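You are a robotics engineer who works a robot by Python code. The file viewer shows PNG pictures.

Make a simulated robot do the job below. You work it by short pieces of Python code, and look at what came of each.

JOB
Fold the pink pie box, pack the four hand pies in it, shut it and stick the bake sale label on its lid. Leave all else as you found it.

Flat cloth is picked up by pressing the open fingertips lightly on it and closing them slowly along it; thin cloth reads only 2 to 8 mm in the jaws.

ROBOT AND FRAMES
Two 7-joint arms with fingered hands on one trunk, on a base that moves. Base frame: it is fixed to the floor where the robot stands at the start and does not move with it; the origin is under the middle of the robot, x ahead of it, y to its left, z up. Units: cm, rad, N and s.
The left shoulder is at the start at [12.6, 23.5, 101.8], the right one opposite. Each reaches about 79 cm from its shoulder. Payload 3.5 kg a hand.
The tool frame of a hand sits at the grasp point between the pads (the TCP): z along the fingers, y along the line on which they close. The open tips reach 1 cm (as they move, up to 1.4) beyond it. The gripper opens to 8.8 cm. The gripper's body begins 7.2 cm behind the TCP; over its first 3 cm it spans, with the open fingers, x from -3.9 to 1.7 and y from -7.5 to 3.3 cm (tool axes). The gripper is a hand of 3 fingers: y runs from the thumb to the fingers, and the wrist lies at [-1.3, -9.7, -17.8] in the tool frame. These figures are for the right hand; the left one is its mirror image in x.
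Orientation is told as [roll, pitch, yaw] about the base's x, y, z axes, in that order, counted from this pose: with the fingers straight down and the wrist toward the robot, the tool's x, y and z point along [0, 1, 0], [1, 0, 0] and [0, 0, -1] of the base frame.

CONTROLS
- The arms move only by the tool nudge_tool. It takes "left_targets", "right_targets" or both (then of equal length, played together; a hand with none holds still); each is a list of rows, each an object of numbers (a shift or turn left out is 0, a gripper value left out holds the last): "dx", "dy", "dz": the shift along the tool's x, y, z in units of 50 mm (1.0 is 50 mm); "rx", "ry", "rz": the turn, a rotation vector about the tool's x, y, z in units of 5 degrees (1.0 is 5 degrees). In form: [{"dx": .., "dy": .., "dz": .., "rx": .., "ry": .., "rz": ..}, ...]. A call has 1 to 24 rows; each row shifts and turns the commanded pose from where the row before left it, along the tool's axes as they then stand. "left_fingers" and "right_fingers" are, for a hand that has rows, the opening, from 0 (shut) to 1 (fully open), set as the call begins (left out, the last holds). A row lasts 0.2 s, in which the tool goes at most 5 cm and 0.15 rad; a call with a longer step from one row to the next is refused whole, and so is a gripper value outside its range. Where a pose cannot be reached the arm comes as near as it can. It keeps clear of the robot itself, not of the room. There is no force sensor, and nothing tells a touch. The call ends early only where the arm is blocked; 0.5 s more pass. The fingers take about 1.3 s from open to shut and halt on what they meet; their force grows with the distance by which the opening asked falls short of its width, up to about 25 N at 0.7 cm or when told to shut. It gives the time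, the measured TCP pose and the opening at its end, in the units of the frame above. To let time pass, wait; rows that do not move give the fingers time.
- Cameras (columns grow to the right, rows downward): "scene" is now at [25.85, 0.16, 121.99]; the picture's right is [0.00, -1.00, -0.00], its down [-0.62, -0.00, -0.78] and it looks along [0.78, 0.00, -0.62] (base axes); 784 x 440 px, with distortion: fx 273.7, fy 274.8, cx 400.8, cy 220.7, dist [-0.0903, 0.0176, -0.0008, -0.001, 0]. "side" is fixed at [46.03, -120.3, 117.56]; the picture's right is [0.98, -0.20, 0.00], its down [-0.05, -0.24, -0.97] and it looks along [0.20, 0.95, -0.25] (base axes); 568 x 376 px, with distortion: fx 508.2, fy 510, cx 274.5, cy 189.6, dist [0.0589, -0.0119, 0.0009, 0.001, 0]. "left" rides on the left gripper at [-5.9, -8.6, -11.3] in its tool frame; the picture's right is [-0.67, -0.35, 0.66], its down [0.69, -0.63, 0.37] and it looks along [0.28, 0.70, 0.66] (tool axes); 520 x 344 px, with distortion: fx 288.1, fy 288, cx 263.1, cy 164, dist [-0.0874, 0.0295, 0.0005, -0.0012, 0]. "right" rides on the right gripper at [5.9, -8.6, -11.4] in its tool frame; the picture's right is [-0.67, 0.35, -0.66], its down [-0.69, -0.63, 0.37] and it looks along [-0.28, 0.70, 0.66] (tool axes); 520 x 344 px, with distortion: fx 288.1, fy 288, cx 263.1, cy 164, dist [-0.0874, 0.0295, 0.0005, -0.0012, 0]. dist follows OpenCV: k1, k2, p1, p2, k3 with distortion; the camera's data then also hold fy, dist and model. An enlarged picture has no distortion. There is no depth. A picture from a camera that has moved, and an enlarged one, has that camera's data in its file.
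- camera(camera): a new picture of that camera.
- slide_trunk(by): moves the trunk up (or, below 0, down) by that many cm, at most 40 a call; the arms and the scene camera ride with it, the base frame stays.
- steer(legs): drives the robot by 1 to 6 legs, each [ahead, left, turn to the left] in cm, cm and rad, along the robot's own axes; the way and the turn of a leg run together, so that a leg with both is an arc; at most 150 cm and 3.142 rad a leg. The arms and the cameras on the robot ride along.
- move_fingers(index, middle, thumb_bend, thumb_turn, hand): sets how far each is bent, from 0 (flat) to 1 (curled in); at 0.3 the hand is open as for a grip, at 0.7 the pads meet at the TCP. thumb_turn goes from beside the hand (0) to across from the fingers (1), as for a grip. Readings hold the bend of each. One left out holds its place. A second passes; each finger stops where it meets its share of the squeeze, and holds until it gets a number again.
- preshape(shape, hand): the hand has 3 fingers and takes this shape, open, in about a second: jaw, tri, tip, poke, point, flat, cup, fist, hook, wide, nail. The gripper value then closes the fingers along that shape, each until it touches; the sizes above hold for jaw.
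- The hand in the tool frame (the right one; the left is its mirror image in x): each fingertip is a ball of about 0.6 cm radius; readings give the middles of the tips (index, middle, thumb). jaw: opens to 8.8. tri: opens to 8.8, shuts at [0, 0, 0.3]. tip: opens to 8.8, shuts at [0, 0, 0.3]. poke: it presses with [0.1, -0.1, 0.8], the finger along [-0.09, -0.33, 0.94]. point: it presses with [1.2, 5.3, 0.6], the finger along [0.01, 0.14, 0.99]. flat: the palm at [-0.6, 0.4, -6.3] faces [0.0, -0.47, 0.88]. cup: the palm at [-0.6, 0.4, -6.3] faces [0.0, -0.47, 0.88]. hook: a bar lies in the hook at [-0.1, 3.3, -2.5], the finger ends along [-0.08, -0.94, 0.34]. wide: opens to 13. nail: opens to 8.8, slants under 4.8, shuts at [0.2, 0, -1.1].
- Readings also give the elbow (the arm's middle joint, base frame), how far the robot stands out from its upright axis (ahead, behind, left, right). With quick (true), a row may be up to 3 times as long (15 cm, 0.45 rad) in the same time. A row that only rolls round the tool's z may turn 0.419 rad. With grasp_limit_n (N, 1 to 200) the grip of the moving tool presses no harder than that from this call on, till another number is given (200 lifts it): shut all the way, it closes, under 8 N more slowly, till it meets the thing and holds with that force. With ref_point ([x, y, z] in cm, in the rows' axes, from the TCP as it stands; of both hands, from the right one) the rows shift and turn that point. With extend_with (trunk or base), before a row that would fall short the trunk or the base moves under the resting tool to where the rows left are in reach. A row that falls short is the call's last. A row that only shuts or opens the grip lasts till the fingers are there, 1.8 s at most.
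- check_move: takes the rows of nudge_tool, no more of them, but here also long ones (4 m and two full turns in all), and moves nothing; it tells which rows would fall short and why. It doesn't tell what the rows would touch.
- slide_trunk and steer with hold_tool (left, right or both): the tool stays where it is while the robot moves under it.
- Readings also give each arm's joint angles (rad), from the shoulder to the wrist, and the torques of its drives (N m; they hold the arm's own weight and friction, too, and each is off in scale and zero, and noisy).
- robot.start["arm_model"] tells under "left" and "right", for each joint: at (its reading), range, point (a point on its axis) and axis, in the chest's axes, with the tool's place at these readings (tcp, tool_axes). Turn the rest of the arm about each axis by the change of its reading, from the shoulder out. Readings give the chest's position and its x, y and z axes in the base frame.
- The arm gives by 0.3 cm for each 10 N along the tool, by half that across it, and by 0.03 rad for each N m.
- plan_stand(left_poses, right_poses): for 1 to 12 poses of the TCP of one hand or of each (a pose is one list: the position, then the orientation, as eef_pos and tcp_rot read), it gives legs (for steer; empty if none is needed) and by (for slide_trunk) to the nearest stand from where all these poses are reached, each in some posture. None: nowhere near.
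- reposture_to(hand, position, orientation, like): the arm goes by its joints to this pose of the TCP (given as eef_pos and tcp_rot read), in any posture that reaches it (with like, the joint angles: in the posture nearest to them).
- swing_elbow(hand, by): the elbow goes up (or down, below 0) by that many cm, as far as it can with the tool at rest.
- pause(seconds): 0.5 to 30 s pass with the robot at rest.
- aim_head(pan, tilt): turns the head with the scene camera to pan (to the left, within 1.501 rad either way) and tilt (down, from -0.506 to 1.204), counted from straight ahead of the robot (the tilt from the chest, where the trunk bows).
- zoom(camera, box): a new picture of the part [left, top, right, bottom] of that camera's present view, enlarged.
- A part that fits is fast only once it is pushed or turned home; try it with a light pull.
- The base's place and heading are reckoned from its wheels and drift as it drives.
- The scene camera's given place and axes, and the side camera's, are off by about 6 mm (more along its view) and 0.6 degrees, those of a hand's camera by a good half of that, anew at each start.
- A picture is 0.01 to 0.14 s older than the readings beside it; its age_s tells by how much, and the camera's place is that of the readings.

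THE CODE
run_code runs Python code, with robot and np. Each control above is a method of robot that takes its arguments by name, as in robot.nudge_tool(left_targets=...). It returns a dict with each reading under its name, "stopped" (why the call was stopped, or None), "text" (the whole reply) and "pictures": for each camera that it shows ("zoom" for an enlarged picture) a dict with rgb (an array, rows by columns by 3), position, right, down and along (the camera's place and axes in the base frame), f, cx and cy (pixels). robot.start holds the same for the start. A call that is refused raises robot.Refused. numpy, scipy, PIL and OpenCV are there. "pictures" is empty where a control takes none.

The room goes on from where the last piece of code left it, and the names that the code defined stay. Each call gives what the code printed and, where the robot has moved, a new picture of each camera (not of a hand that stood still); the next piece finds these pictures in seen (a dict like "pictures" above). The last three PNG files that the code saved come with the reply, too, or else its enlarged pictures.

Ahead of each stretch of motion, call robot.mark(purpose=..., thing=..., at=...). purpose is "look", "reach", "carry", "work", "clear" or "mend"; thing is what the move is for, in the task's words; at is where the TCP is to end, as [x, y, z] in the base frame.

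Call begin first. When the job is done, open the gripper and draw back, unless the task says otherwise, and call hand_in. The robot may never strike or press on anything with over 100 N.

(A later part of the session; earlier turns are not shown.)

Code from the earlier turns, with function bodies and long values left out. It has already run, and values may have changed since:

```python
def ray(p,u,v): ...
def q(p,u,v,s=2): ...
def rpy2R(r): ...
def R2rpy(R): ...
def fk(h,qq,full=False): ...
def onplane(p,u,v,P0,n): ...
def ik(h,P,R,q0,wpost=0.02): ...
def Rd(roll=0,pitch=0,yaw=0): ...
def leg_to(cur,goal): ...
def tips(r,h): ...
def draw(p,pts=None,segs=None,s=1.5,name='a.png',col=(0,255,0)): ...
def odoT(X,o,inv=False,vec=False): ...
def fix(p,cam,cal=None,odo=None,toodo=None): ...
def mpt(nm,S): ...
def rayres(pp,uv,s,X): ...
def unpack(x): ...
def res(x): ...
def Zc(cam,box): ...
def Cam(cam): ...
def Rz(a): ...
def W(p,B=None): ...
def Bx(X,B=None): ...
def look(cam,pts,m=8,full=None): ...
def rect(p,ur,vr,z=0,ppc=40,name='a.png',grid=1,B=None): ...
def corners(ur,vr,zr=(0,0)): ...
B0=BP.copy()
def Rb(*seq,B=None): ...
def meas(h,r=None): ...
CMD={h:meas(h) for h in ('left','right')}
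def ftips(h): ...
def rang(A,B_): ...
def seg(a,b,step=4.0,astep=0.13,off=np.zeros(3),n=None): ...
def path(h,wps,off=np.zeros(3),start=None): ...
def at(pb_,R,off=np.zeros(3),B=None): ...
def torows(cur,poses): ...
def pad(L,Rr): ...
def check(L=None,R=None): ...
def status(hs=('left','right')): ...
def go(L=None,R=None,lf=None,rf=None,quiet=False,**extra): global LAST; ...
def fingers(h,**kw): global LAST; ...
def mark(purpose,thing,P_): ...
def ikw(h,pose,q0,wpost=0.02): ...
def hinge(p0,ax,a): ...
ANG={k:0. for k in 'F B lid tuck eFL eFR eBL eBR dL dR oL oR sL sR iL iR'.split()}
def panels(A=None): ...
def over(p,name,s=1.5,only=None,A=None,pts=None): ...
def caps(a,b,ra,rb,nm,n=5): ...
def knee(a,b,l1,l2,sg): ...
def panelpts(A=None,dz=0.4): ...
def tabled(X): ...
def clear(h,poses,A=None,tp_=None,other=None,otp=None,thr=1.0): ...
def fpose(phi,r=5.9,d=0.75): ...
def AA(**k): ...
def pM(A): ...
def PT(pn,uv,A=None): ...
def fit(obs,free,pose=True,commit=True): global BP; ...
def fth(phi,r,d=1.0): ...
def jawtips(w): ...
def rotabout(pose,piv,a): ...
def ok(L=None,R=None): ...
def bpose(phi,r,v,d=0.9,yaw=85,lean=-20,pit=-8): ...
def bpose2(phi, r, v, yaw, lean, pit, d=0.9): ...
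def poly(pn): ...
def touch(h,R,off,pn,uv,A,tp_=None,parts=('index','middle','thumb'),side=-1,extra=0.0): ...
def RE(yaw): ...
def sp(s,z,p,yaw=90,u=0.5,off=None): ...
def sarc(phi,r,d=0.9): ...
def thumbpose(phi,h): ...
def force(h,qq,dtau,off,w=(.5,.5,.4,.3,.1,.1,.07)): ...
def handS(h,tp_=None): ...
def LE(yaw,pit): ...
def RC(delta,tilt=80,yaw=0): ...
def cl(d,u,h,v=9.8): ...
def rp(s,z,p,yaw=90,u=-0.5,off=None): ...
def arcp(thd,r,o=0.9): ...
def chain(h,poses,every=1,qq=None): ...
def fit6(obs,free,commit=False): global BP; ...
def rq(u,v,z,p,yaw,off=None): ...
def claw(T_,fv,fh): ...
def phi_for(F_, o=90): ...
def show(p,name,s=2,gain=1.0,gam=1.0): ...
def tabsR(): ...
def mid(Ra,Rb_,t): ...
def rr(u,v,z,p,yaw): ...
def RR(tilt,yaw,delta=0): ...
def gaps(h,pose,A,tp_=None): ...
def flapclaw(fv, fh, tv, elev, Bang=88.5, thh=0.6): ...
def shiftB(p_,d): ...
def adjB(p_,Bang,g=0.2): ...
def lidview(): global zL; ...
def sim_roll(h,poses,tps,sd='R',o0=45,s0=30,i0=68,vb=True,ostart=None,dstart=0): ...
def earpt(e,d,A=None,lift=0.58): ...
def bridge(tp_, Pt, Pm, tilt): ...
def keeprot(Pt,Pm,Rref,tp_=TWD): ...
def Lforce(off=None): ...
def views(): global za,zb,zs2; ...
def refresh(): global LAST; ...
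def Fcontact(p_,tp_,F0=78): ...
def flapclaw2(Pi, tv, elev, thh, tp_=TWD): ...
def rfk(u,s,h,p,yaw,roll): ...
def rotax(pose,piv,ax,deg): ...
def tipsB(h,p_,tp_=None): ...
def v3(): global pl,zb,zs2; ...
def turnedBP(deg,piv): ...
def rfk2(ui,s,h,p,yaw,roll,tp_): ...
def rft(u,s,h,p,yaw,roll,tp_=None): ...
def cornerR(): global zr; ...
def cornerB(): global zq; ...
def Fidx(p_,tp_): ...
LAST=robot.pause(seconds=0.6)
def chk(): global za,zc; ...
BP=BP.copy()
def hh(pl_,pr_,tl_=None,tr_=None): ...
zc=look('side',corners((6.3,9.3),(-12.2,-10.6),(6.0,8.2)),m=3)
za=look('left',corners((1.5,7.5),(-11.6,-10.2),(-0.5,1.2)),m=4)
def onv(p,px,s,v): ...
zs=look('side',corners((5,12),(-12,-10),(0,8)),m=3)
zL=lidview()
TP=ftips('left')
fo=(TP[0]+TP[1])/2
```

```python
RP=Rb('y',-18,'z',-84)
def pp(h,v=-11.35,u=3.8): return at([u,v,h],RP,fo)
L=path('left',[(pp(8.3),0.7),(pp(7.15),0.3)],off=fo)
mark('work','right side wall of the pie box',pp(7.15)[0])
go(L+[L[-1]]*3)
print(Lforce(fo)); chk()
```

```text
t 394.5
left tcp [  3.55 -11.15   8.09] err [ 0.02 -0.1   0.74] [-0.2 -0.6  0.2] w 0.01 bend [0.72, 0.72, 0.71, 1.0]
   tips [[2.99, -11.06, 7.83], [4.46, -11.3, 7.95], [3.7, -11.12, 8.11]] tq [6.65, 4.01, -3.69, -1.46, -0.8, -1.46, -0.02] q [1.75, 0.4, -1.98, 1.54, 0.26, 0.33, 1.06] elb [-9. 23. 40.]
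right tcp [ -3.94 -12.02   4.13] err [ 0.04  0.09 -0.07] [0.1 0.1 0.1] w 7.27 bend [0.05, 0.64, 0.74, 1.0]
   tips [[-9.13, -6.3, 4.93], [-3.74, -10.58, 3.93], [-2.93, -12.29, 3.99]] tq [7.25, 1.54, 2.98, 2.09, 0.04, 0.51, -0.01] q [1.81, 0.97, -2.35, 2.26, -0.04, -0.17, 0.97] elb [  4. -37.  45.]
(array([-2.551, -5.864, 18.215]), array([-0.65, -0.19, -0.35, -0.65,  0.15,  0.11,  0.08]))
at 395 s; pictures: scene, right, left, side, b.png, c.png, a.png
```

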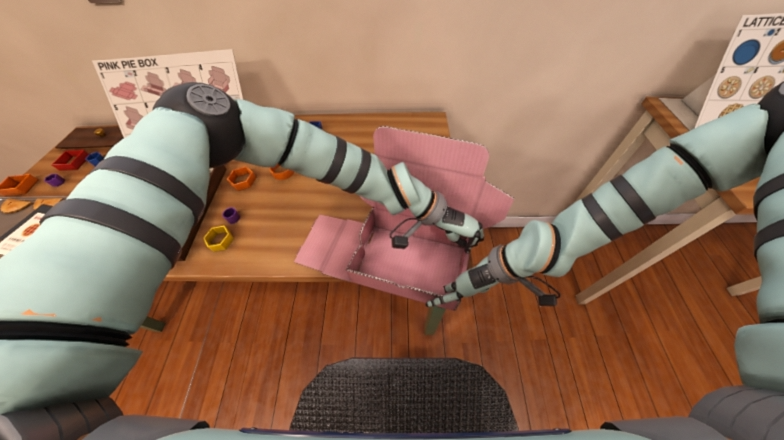

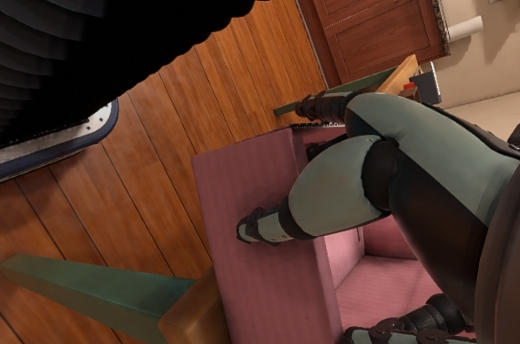

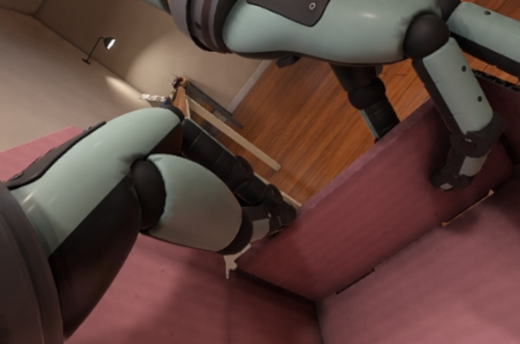

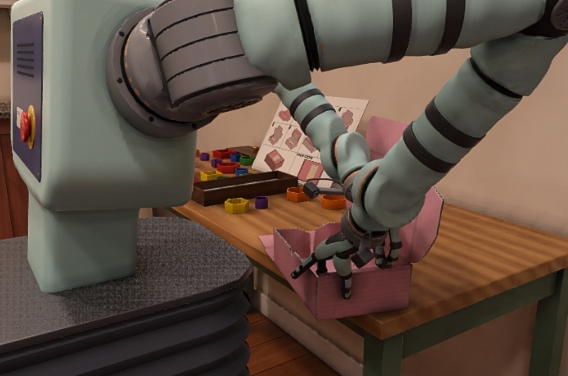

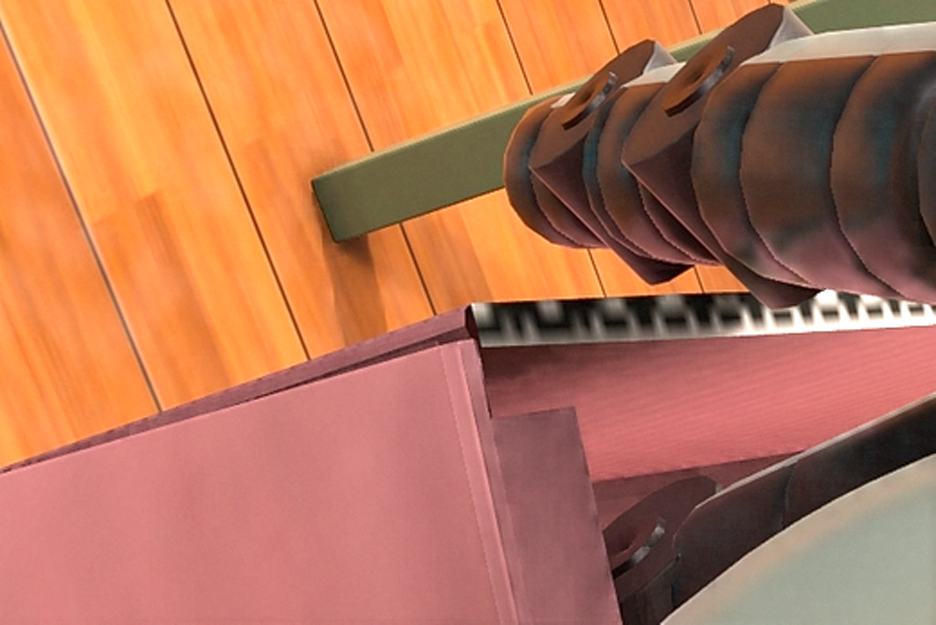

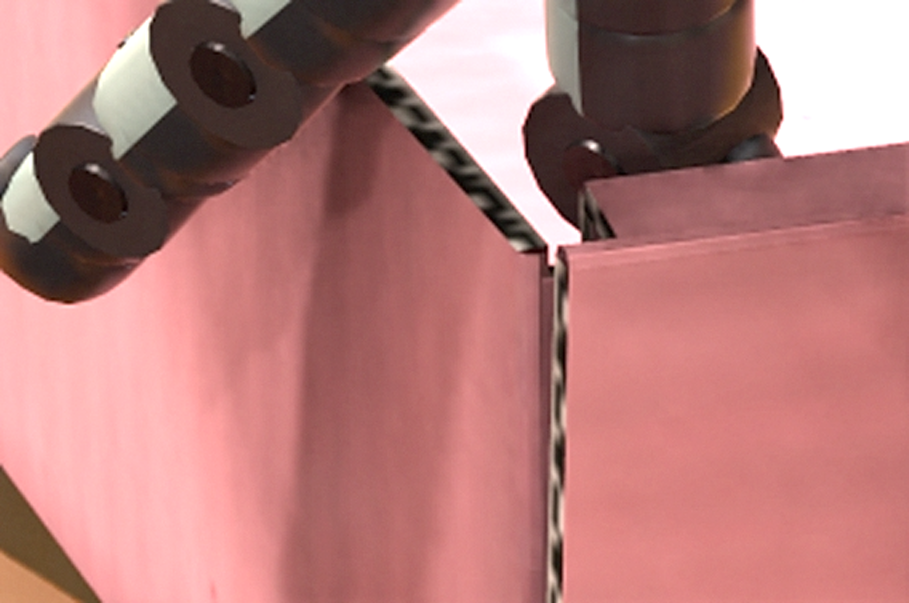

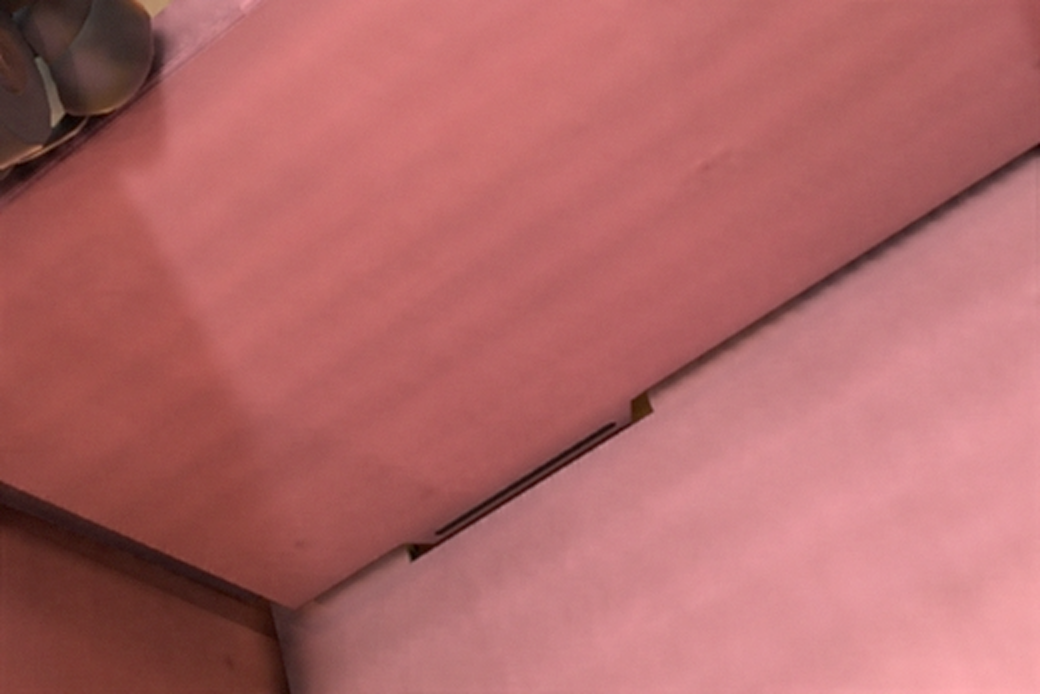

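```python
L=path('left',[(pp(6.6,-11.42),0.2)],off=fo)
go(L+[L[-1]]*3)
print(Lforce(fo)); print(LAST['text'][:300]); chk()
```

```text
t 396.2
left tcp [  3.6  -11.34   8.02] err [ 0.07 -0.23  1.22] [-0.2 -0.5  0.3] w 0.01 bend [0.72, 0.72, 0.73, 1.0]
   tips [[3.09, -11.35, 7.74], [4.57, -11.42, 7.92], [3.81, -11.41, 8.12]] tq [3.42, 0.97, -6.71, -0.03, -1.11, -1.66, -0.04] q [1.75, 0.4, -1.98, 1.53, 0.26, 0.33, 1.06] elb [-9. 22. 40.]
right tcp [ -3.98 -12.     4.14] err [ 0.    0.11 -0.06] [0.1 0.1 0.1] w 7.22 bend [0.06, 0.65, 0.74, 1.0]
   tips [[-9.25, -6.31, 4.97], [-3.78, -10.56, 3.94], [-2.9, -12.36, 3.98]] tq [7.28, 1.45, 3.22, 1.77, -0.01, 0.34, -0.01] q [1.81, 0.97, -2.35, 2.26, -0.04, -0.17, 0.97] elb [  4. -37.  45.]
(array([-0.09 , -3.51 , 27.848]), array([-0.34, -0.35, -0.52, -0.66,  0.16,  0.12,  0.07]))
time: 396.2
left_eef_pos: [77.66, -51.78, 86.21]
left_tcp_rot: [0.009, -0.318, -1.405]
left_width: 0.01
left_shape: wide
left_bend: [0.72, 0.72, 0.73, 1.0]
left_fingertips: [[-0.51, -0.13, 0.25], [0.95, 0.14, 0.16], [0.2, 0.12, -0.06]]
left_joint angles: [1.747, 0.4, -1.979, 1.532, 0.257, 0.328, 1.0
at 396 s; pictures: scene, side, b.png, c.png, a.png
```

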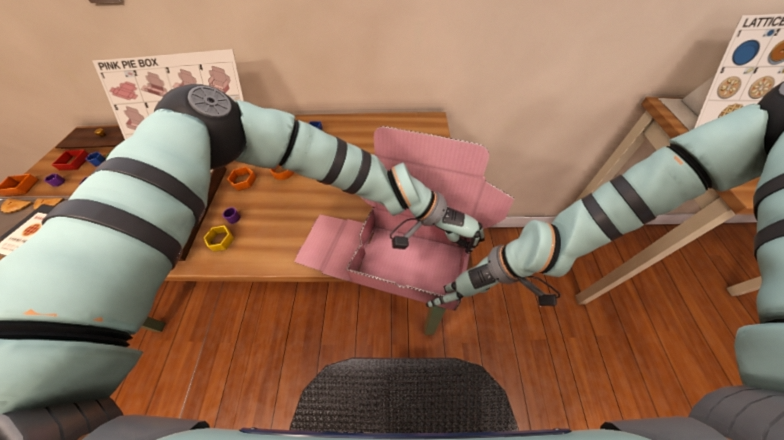

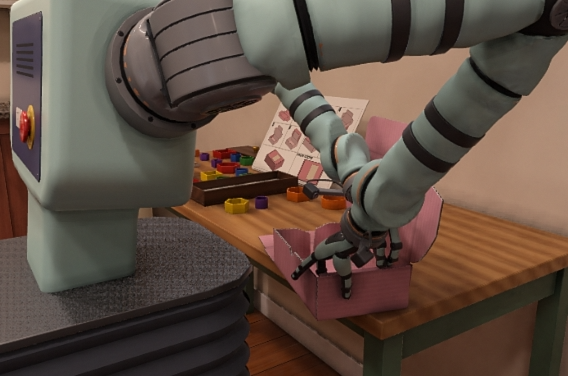

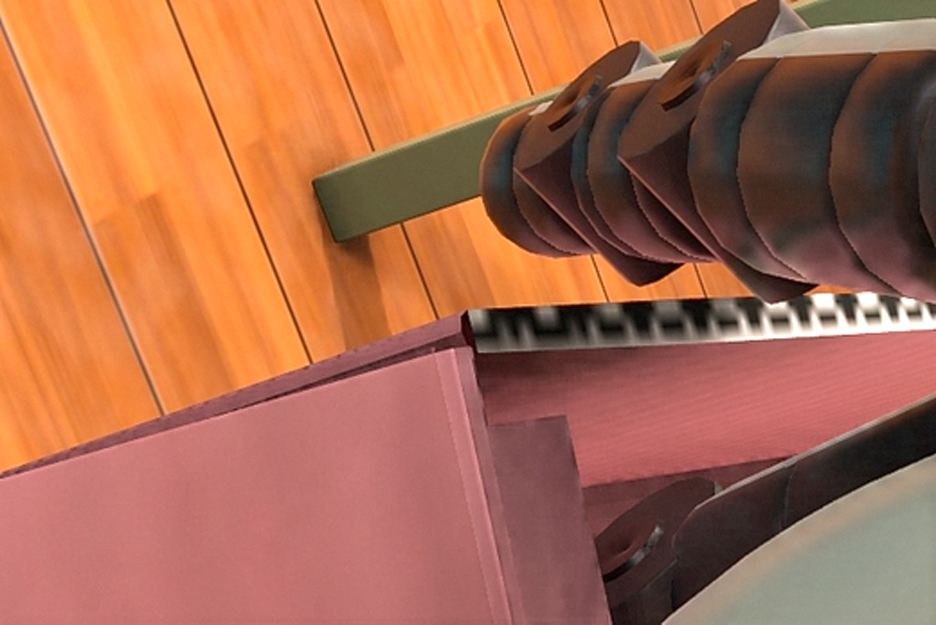

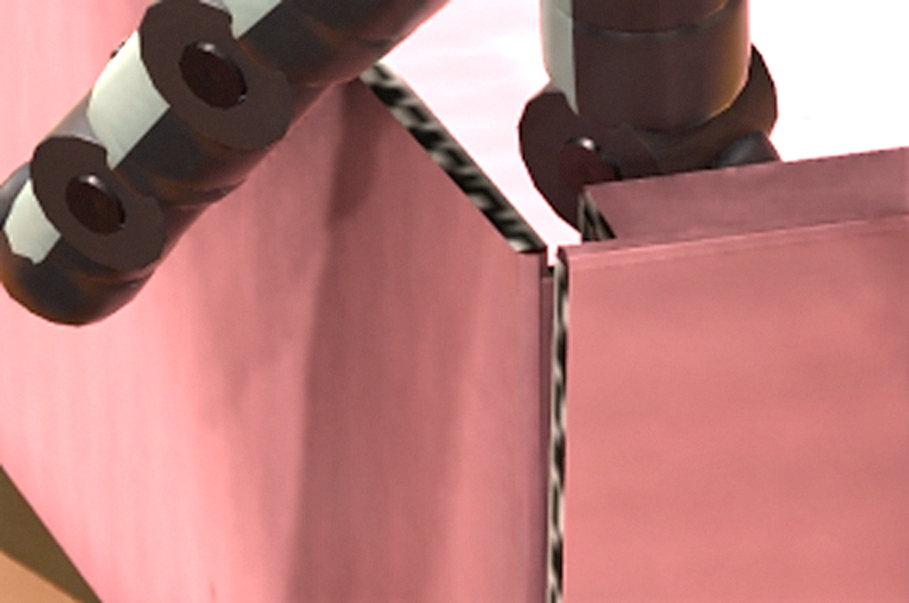

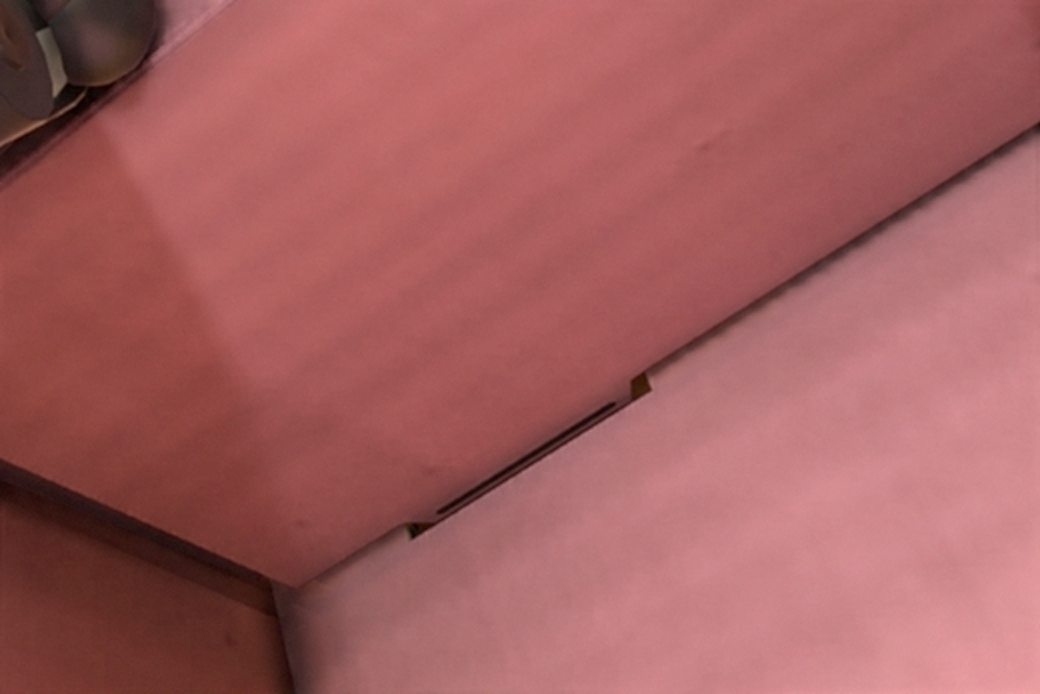

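```python
zc=look('side',corners((6.3,9.3),(-12.2,-10.6),(6.0,8.2)),m=3); show(zc,'c.png',1.8,1.8,0.8)
za=look('left',corners((4.6,6.4),(-11.6,-10.4),(-0.9,0.3)),m=2); show(za,'a.png',2,2.2,0.75)
zb=look('left',corners((-6,-2),(-11.6,-10.4),(-0.9,0.5)),m=2); show(zb,'b.png',2,2.2,0.75)
```

```text
at 396 s; pictures: c.png, a.png, b.png
```

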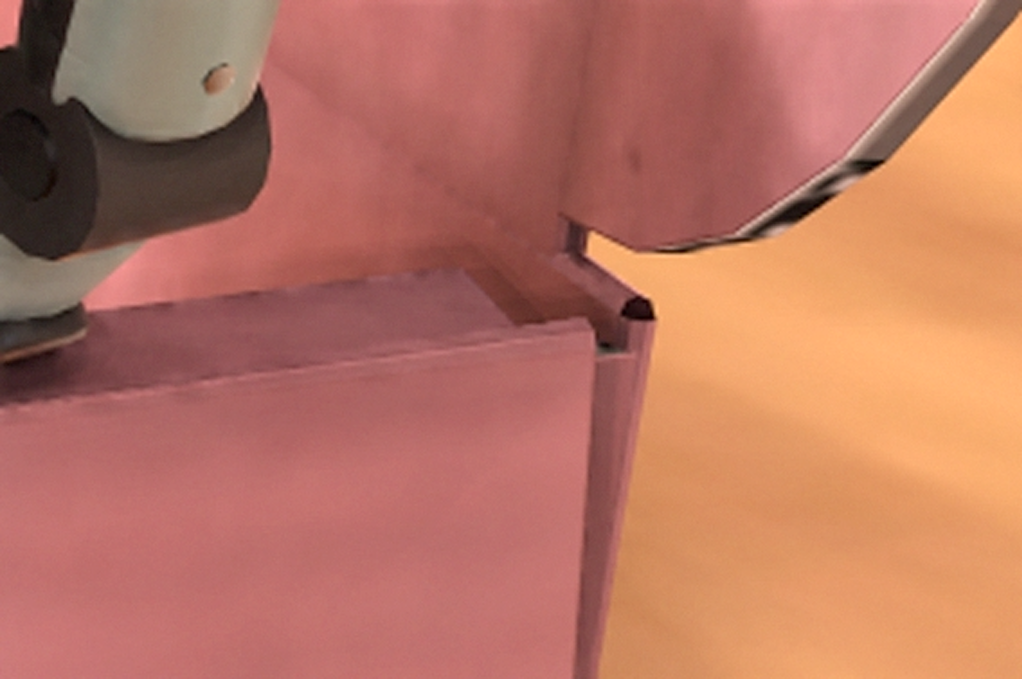

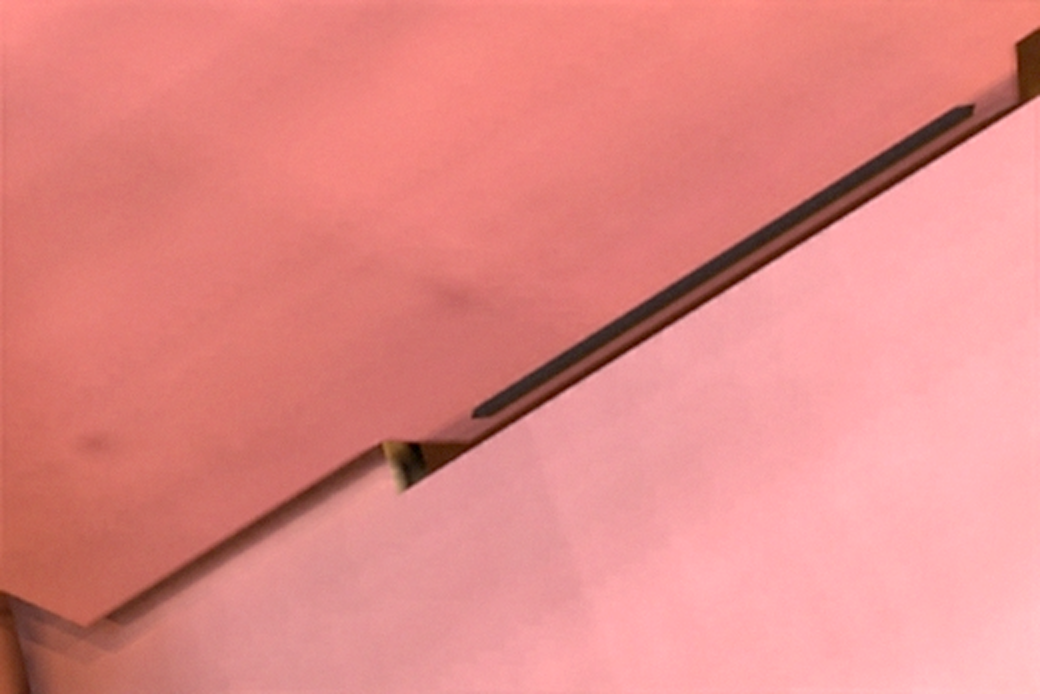

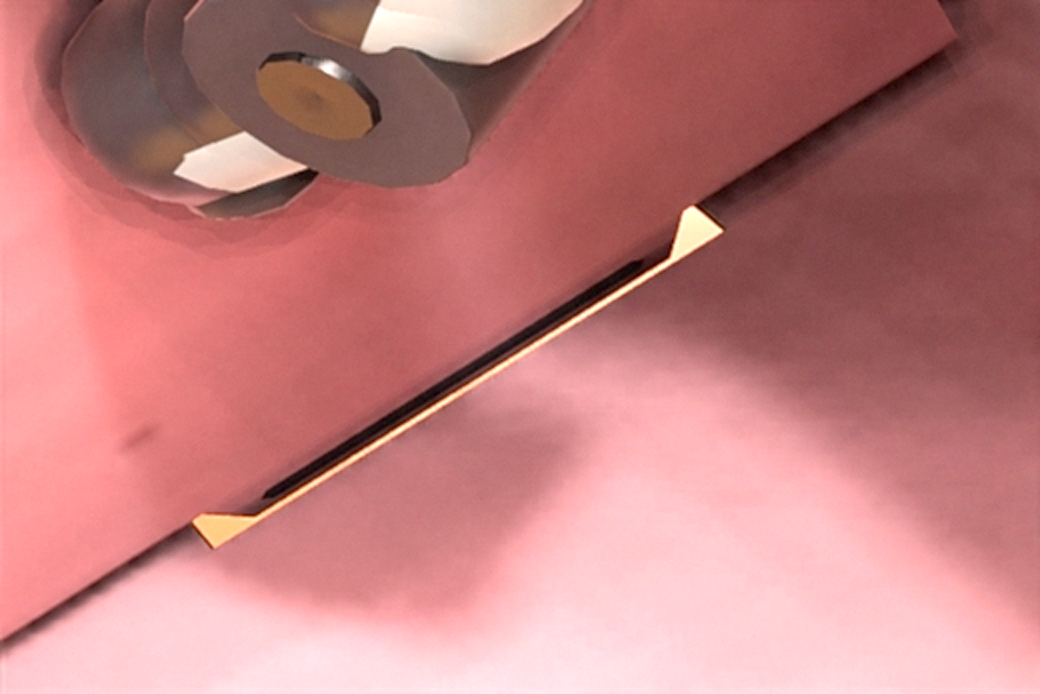

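```python
print(LAST['text'][300:])
L=path('left',[(pp(6.2,-11.33),0.15)],off=fo)
R=path('right',[(shiftB(CMD['right'],[0,0,-0.3]),0.1)])
go(L+[L[-1]]*4,R)
print(Lforce(fo)); print([l for l in LAST['text'].split('\n') if not l.startswith(('left_','right_'))])
zc=look('side',corners((6.3,9.3),(-12.2,-10.6),(6.0,8.2)),m=3); show(zc,'c.png',1.8,1.8,0.8)
za=look('left',corners((4.6,6.4),(-11.6,-10.4),(-0.9,0.3)),m=2); show(za,'a.png',2,2.2,0.75)
zb=look('left',corners((-6,-2),(-11.6,-10.4),(-0.9,0.5)),m=2); show(zb,'b.png',2,2.2,0.75)
```

```text
59]
left_joint torques: [3.42, 0.97, -6.71, -0.03, -1.11, -1.66, -0.04]
left_elbow: [62.67, -18.84, 118.16]
right_eef_pos: [70.13, -52.88, 82.33]
right_tcp_rot: [-0.243, 0.05, 2.225]
right_width: 7.22
right_shape: fingers
right_bend: [0.06, 0.65, 0.74, 1.0]
right_fingertips: [[0.84, 7.62, -1.46], [-0.91, 1.09, 0.38], [-0.62, -0.89, 0.36]]
right_joint angles: [1.806, 0.967, -2.353, 2.257, -0.042, -0.171, 0.972]
right_joint torques: [7.28, 1.45, 3.22, 1.77, -0.01, 0.34, -0.01]
right_elbow: [79.56, -77.72, 123.45]
left joints allow a turn about the tool's z of: [1.745, -1.571]
trunk travel left (down, up): [-23.9, 21.6]
robot x, y, heading: [35.68, -52.98, 0.361]
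stands out: [49.0, 25.2, 30.5, 45.7]
chest position: [36.64, -52.64, 116.37]
chest axes: [[0.929, 0.3484, -0.1246], [-0.3511, 0.9363, 0.0002], [0.1168, 0.0436, 0.9922]]
head pan, tilt: [-0.002, 0.848]
t 397.7
left tcp [  3.61 -11.3    7.99] err [ 0.08 -0.28  1.59] [-0.4 -0.9  0.4] w 0.01 bend [0.71, 0.72, 0.74, 1.0]
   tips [[3.11, -11.31, 7.7], [4.58, -11.38, 7.9], [3.82, -11.37, 8.09]] tq [-0.43, 0.49, -11.21, 0.3, -1.63, -2.27, -0.07] q [1.74, 0.4, -1.98, 1.53, 0.25, 0.33, 1.05] elb [-10.  22.  40.]
right tcp [ -3.98 -12.05   3.92] err [0.   0.06 0.02] [0.1 0.  0.1] w 7.21 bend [0.06, 0.65, 0.74, 1.0]
   tips [[-9.26, -6.36, 4.75], [-3.78, -10.61, 3.72], [-2.96, -12.35, 3.76]] tq [6.74, 1.47, 2.69, 0.6, 0.05, 0.09, -0.07] q [1.8, 0.97, -2.35, 2.25, -0.04, -0.17, 0.97] elb [  4. -37.  45.]
(array([ 0.337, -6.208, 37.138]), array([-0.52, -0.35, -0.53, -0.77,  0.18,  0.13,  0.09]))
['time: 397.7', "left joints allow a turn about the tool's z of: [1.745, -1.745]", "right joints allow a turn about the tool's z of: [3.142, -1.745]", 'trunk travel left (down, up): [-23.9, 21.6]', 'robot x, y, heading: [35.68, -52.98, 0.361]', 'stands out: [49.0, 25.2, 30.5, 45.8]', 'chest position: [36.41, -52.69, 116.21]', 'chest axes: [[0.9292, 0.3484, -0.1233], [-0.3511, 0.9364, 0.0002], [0.1155, 0.0431, 0.9924]]', 'head pan, tilt: [-0.002, 0.848]']
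at 398 s; pictures: scene, side, c.png, a.png, b.png
```

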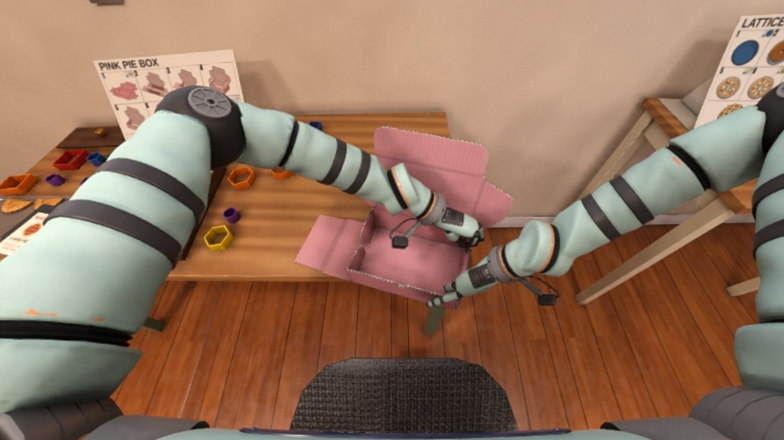

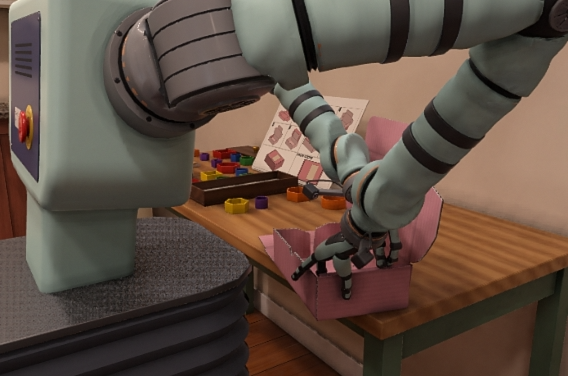

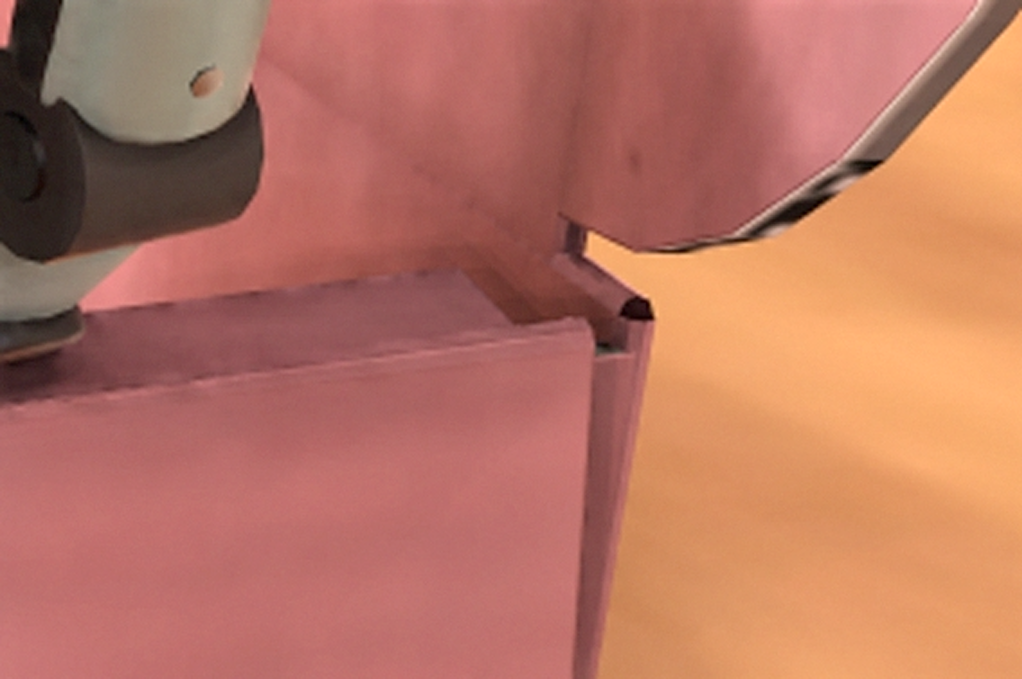

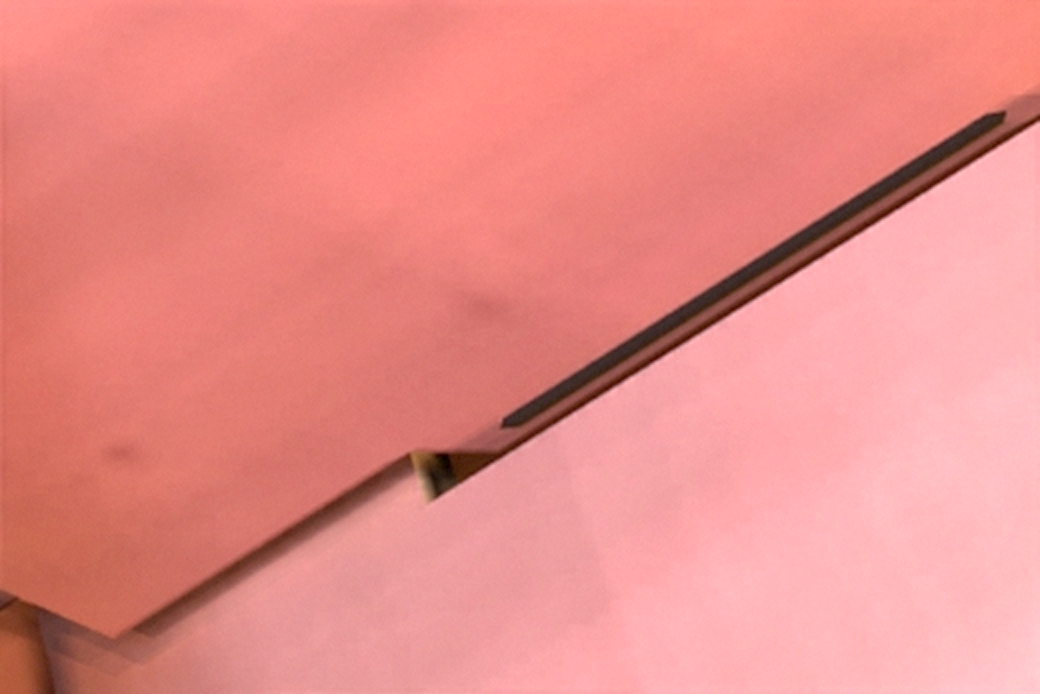

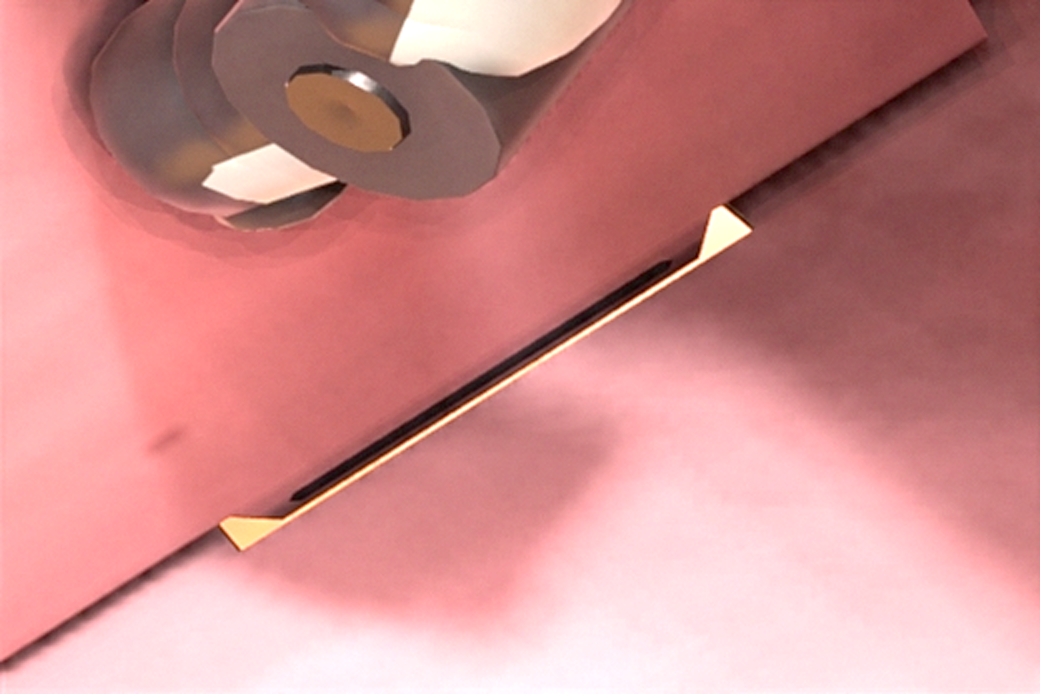

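```python
def onu(p,px,s,u):
    o,d=ray(p,(px[0]+.5)/s-.5,(px[1]+.5)/s-.5); o=Bx(o); d=d@Rz(BP[3]); return o+d*(u-o[0])/d[0]
a_=onv(zc,(514,325),1.8,-11.82); b_=onu(zc,(461,270),1.8,a_[0]); print(a_,b_,b_-a_,np.degrees(np.arctan2((b_-a_)[2],(b_-a_)[1])))
print(onv(zc,(636,308),1.8,-11.5),onv(zc,(590,335),1.8,-11.95))
print('cam',Bx(za['position']))
def onzb(p,px,s,z):
    o,d=ray(p,(px[0]+.5)/s-.5,(px[1]+.5)/s-.5); o=Bx(o); d=d@Rz(BP[3]); return o+d*(z-o[2])/d[2]
s1=onzb(za,(430,502),2,0); s2=onzb(za,(1039,121),2,0); print('slot',s1,s2)
for g in (0.08,0.12,0.16):
    print(g,[ (nm,onv(za,px,2,s1[1]-g).round(2).tolist()) for nm,px in (('root',(412,451)),('footcorner',(117,638)),('tab corner',(497,454)),('tab bottom',(1039,111)),('barb',(503,426)))])
s1=onzb(zb,(240,551),2,0); s2=onzb(zb,(752,231),2,0); print('slot',s1,s2)
for g in (0.08,0.12,0.16):
    print(g,[ (nm,onv(zb,px,2,s1[1]-g).round(2).tolist()) for nm,px in (('root',(229,517)),('root2',(724,206)),('tab corner',(280,518)),('tab corner2',(697,257)),('foot corner',(987,36)))])
zq=look('scene',corners((1,7.5),(-11.6,-10.4),(-0.3,0.5)),m=3); show(zq,'a.png',1.6,2,0.8)
zb2=look('left',corners((-3.2,-2.2),(-11.3,-10.8),(-0.5,0.1)),m=2); show(zb2,'b.png',2,2.0,0.8)
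za2=look('left',corners((5.3,6.1),(-11.3,-10.8),(-0.8,-0.2)),m=2); show(za2,'c.png',2,2.6,0.8)
```

```text
[  7.581 -11.82    7.372] [  7.581 -11.194   7.456] [0.    0.626 0.085] 7.6973691089504435
[  8.556 -11.5     7.237] [  7.999 -11.95    7.317]
cam [-3.737  0.115 15.848]
slot [  5.852 -10.416   0.   ] [  2.977 -10.48    0.   ]
0.08 [('root', [5.75, -10.5, 0.2]), ('footcorner', [7.3, -10.5, 0.15]), ('tab corner', [5.56, -10.5, -0.08]), ('tab bottom', [2.95, -10.5, 0.02]), ('barb', [5.42, -10.5, 0.05])]
0.12 [('root', [5.78, -10.54, 0.14]), ('footcorner', [7.34, -10.54, 0.09]), ('tab corner', [5.59, -10.54, -0.14]), ('tab bottom', [2.98, -10.54, -0.04]), ('barb', [5.46, -10.54, -0.01])]
0.16 [('root', [5.82, -10.58, 0.08]), ('footcorner', [7.39, -10.58, 0.03]), ('tab corner', [5.63, -10.58, -0.2]), ('tab bottom', [3.0, -10.58, -0.09]), ('barb', [5.49, -10.58, -0.07])]
slot [ -2.232 -10.595   0.   ] [ -5.39  -10.663   0.   ]
0.08 [('root', [-2.32, -10.68, 0.21]), ('root2', [-5.36, -10.68, 0.3]), ('tab corner', [-2.52, -10.68, -0.04]), ('tab corner2', [-5.1, -10.68, 0.04]), ('foot corner', [-6.81, -10.68, 0.37])]
0.12 [('root', [-2.32, -10.72, 0.16]), ('root2', [-5.37, -10.72, 0.24]), ('tab corner', [-2.52, -10.72, -0.1]), ('tab corner2', [-5.11, -10.72, -0.02]), ('foot corner', [-6.82, -10.72, 0.31])]
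0.16 [('root', [-2.31, -10.76, 0.1]), ('root2', [-5.38, -10.76, 0.18]), ('tab corner', [-2.51, -10.76, -0.16]), ('tab corner2', [-5.11, -10.76, -0.08]), ('foot corner', [-6.83, -10.76, 0.26])]
at 398 s; pictures: a.png, b.png, c.png
```

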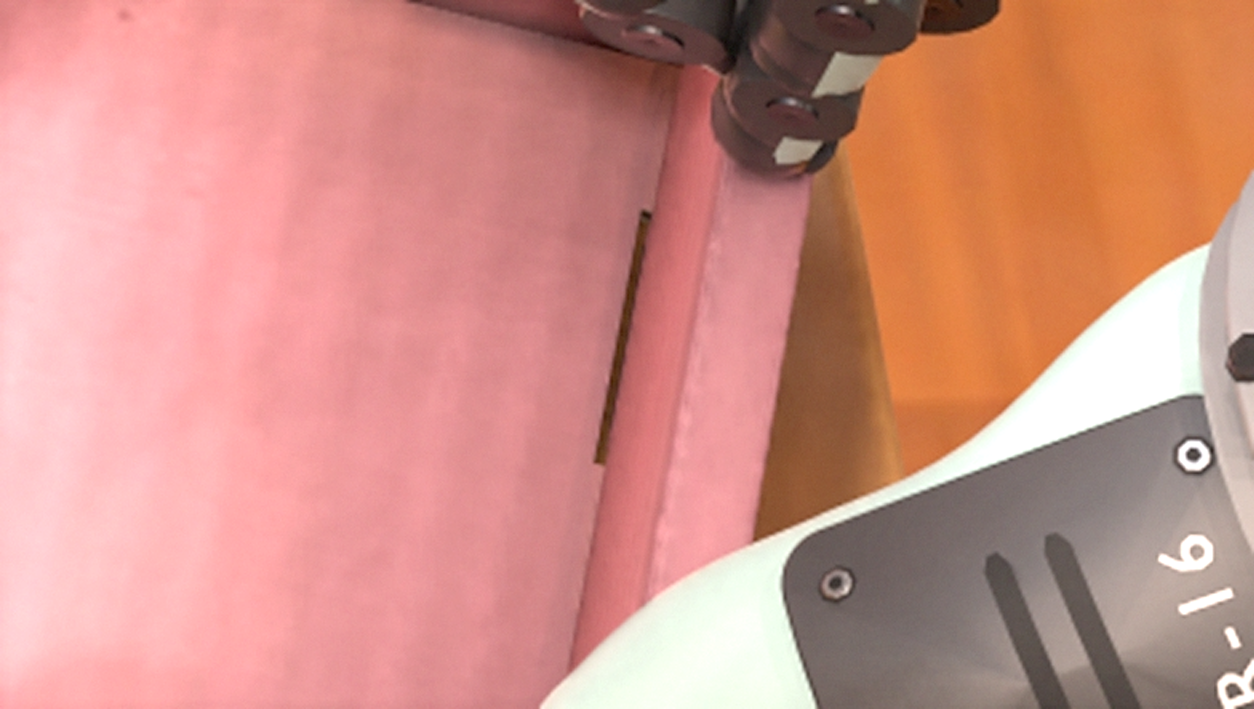

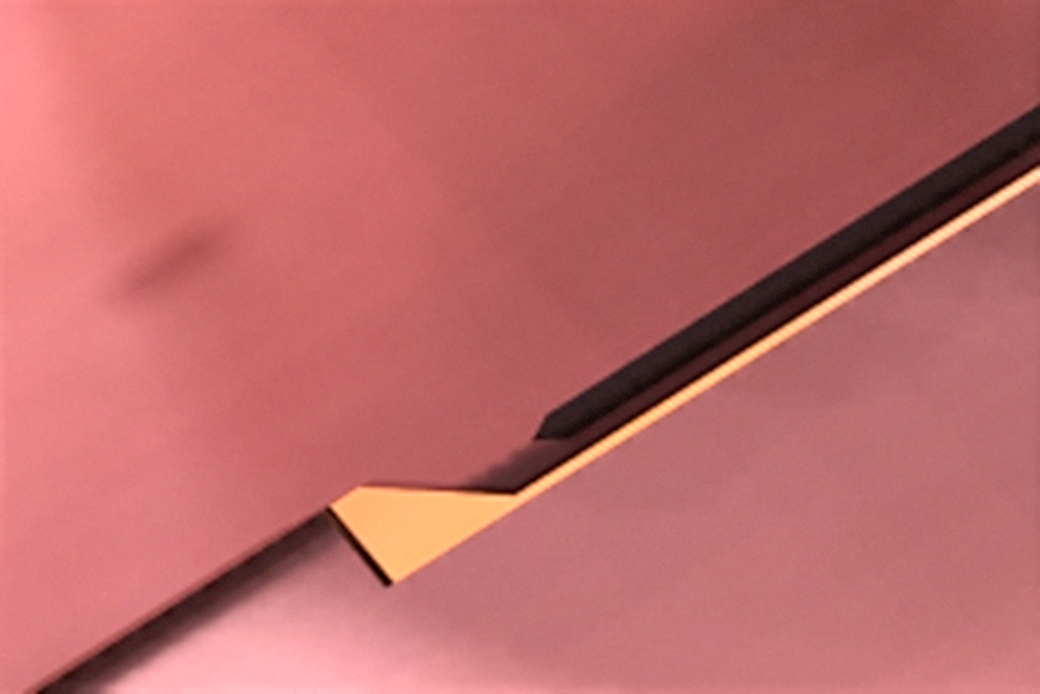

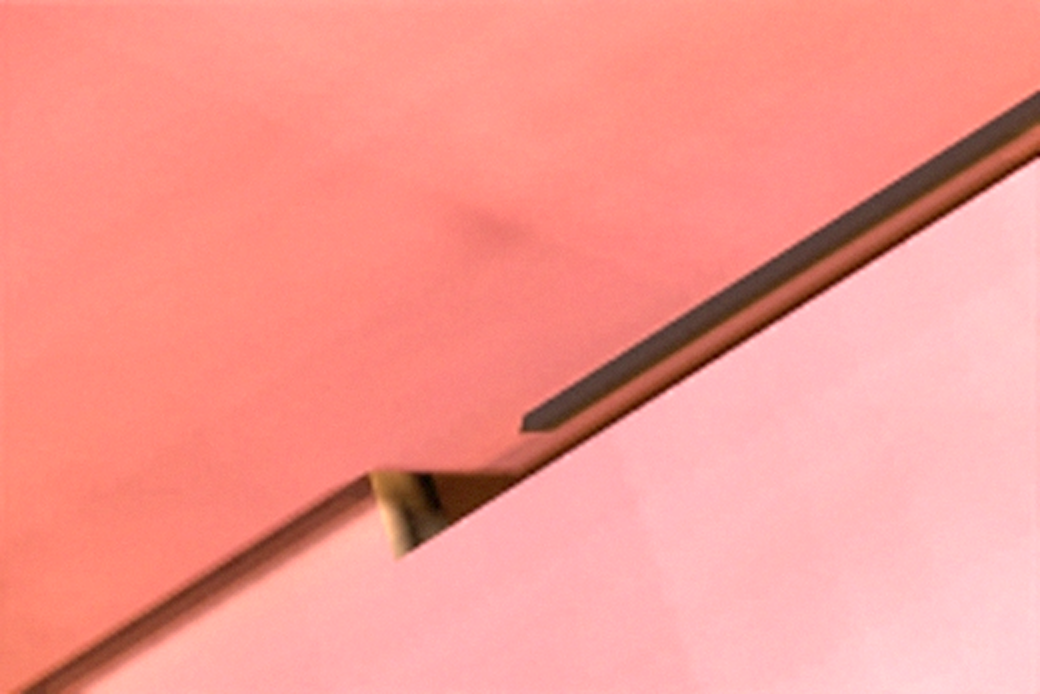

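```python
L=path('left',[(pp(7.7),0.6),(pp(9.0),0.7)],off=fo)
mark('clear','right side wall of the pie box',pp(9.0)[0])
go(L)
def chk2():
    global zc,za,zb
    zc=look('side',corners((6.3,9.3),(-12.2,-10.6),(6.0,8.2)),m=3); show(zc,'c.png',1.8,1.8,0.8)
    za=look('left',corners((4.6,6.4),(-11.6,-10.4),(-0.9,0.3)),m=2); show(za,'a.png',2,2.2,0.75)
    zb=look('left',corners((-6,-2),(-11.6,-10.4),(-0.9,0.5)),m=2); show(zb,'b.png',2,2.2,0.75)
chk2()
```

```text
t 399.2
left tcp [  3.54 -10.94   9.3 ] err [-0.    0.11  0.1 ] [ 0.  -0.2  0.4] w 0.01 bend [0.72, 0.71, 0.72, 1.0]
   tips [[2.95, -10.91, 9.16], [4.46, -11.13, 9.17], [3.66, -10.99, 9.38]] tq [13.39, 5.07, 4.97, -1.33, 0.1, 0.26, 0.07] q [1.79, 0.42, -1.98, 1.57, 0.27, 0.32, 1.08] elb [-9. 22. 41.]
right tcp [ -3.78 -12.1    3.81] err [ 0.2   0.01 -0.09] [0.1 0.1 0.1] w 7.22 bend [0.06, 0.65, 0.74, 1.0]
   tips [[-9.06, -6.41, 4.64], [-3.58, -10.66, 3.61], [-2.76, -12.4, 3.65]] tq [6.79, 1.85, 3.27, 0.87, 0.01, -0.09, -0.06] q [1.8, 0.97, -2.35, 2.26, -0.04, -0.18, 0.97] elb [  4. -37.  45.]
at 399 s; pictures: scene, left, side, c.png, a.png, b.png
```

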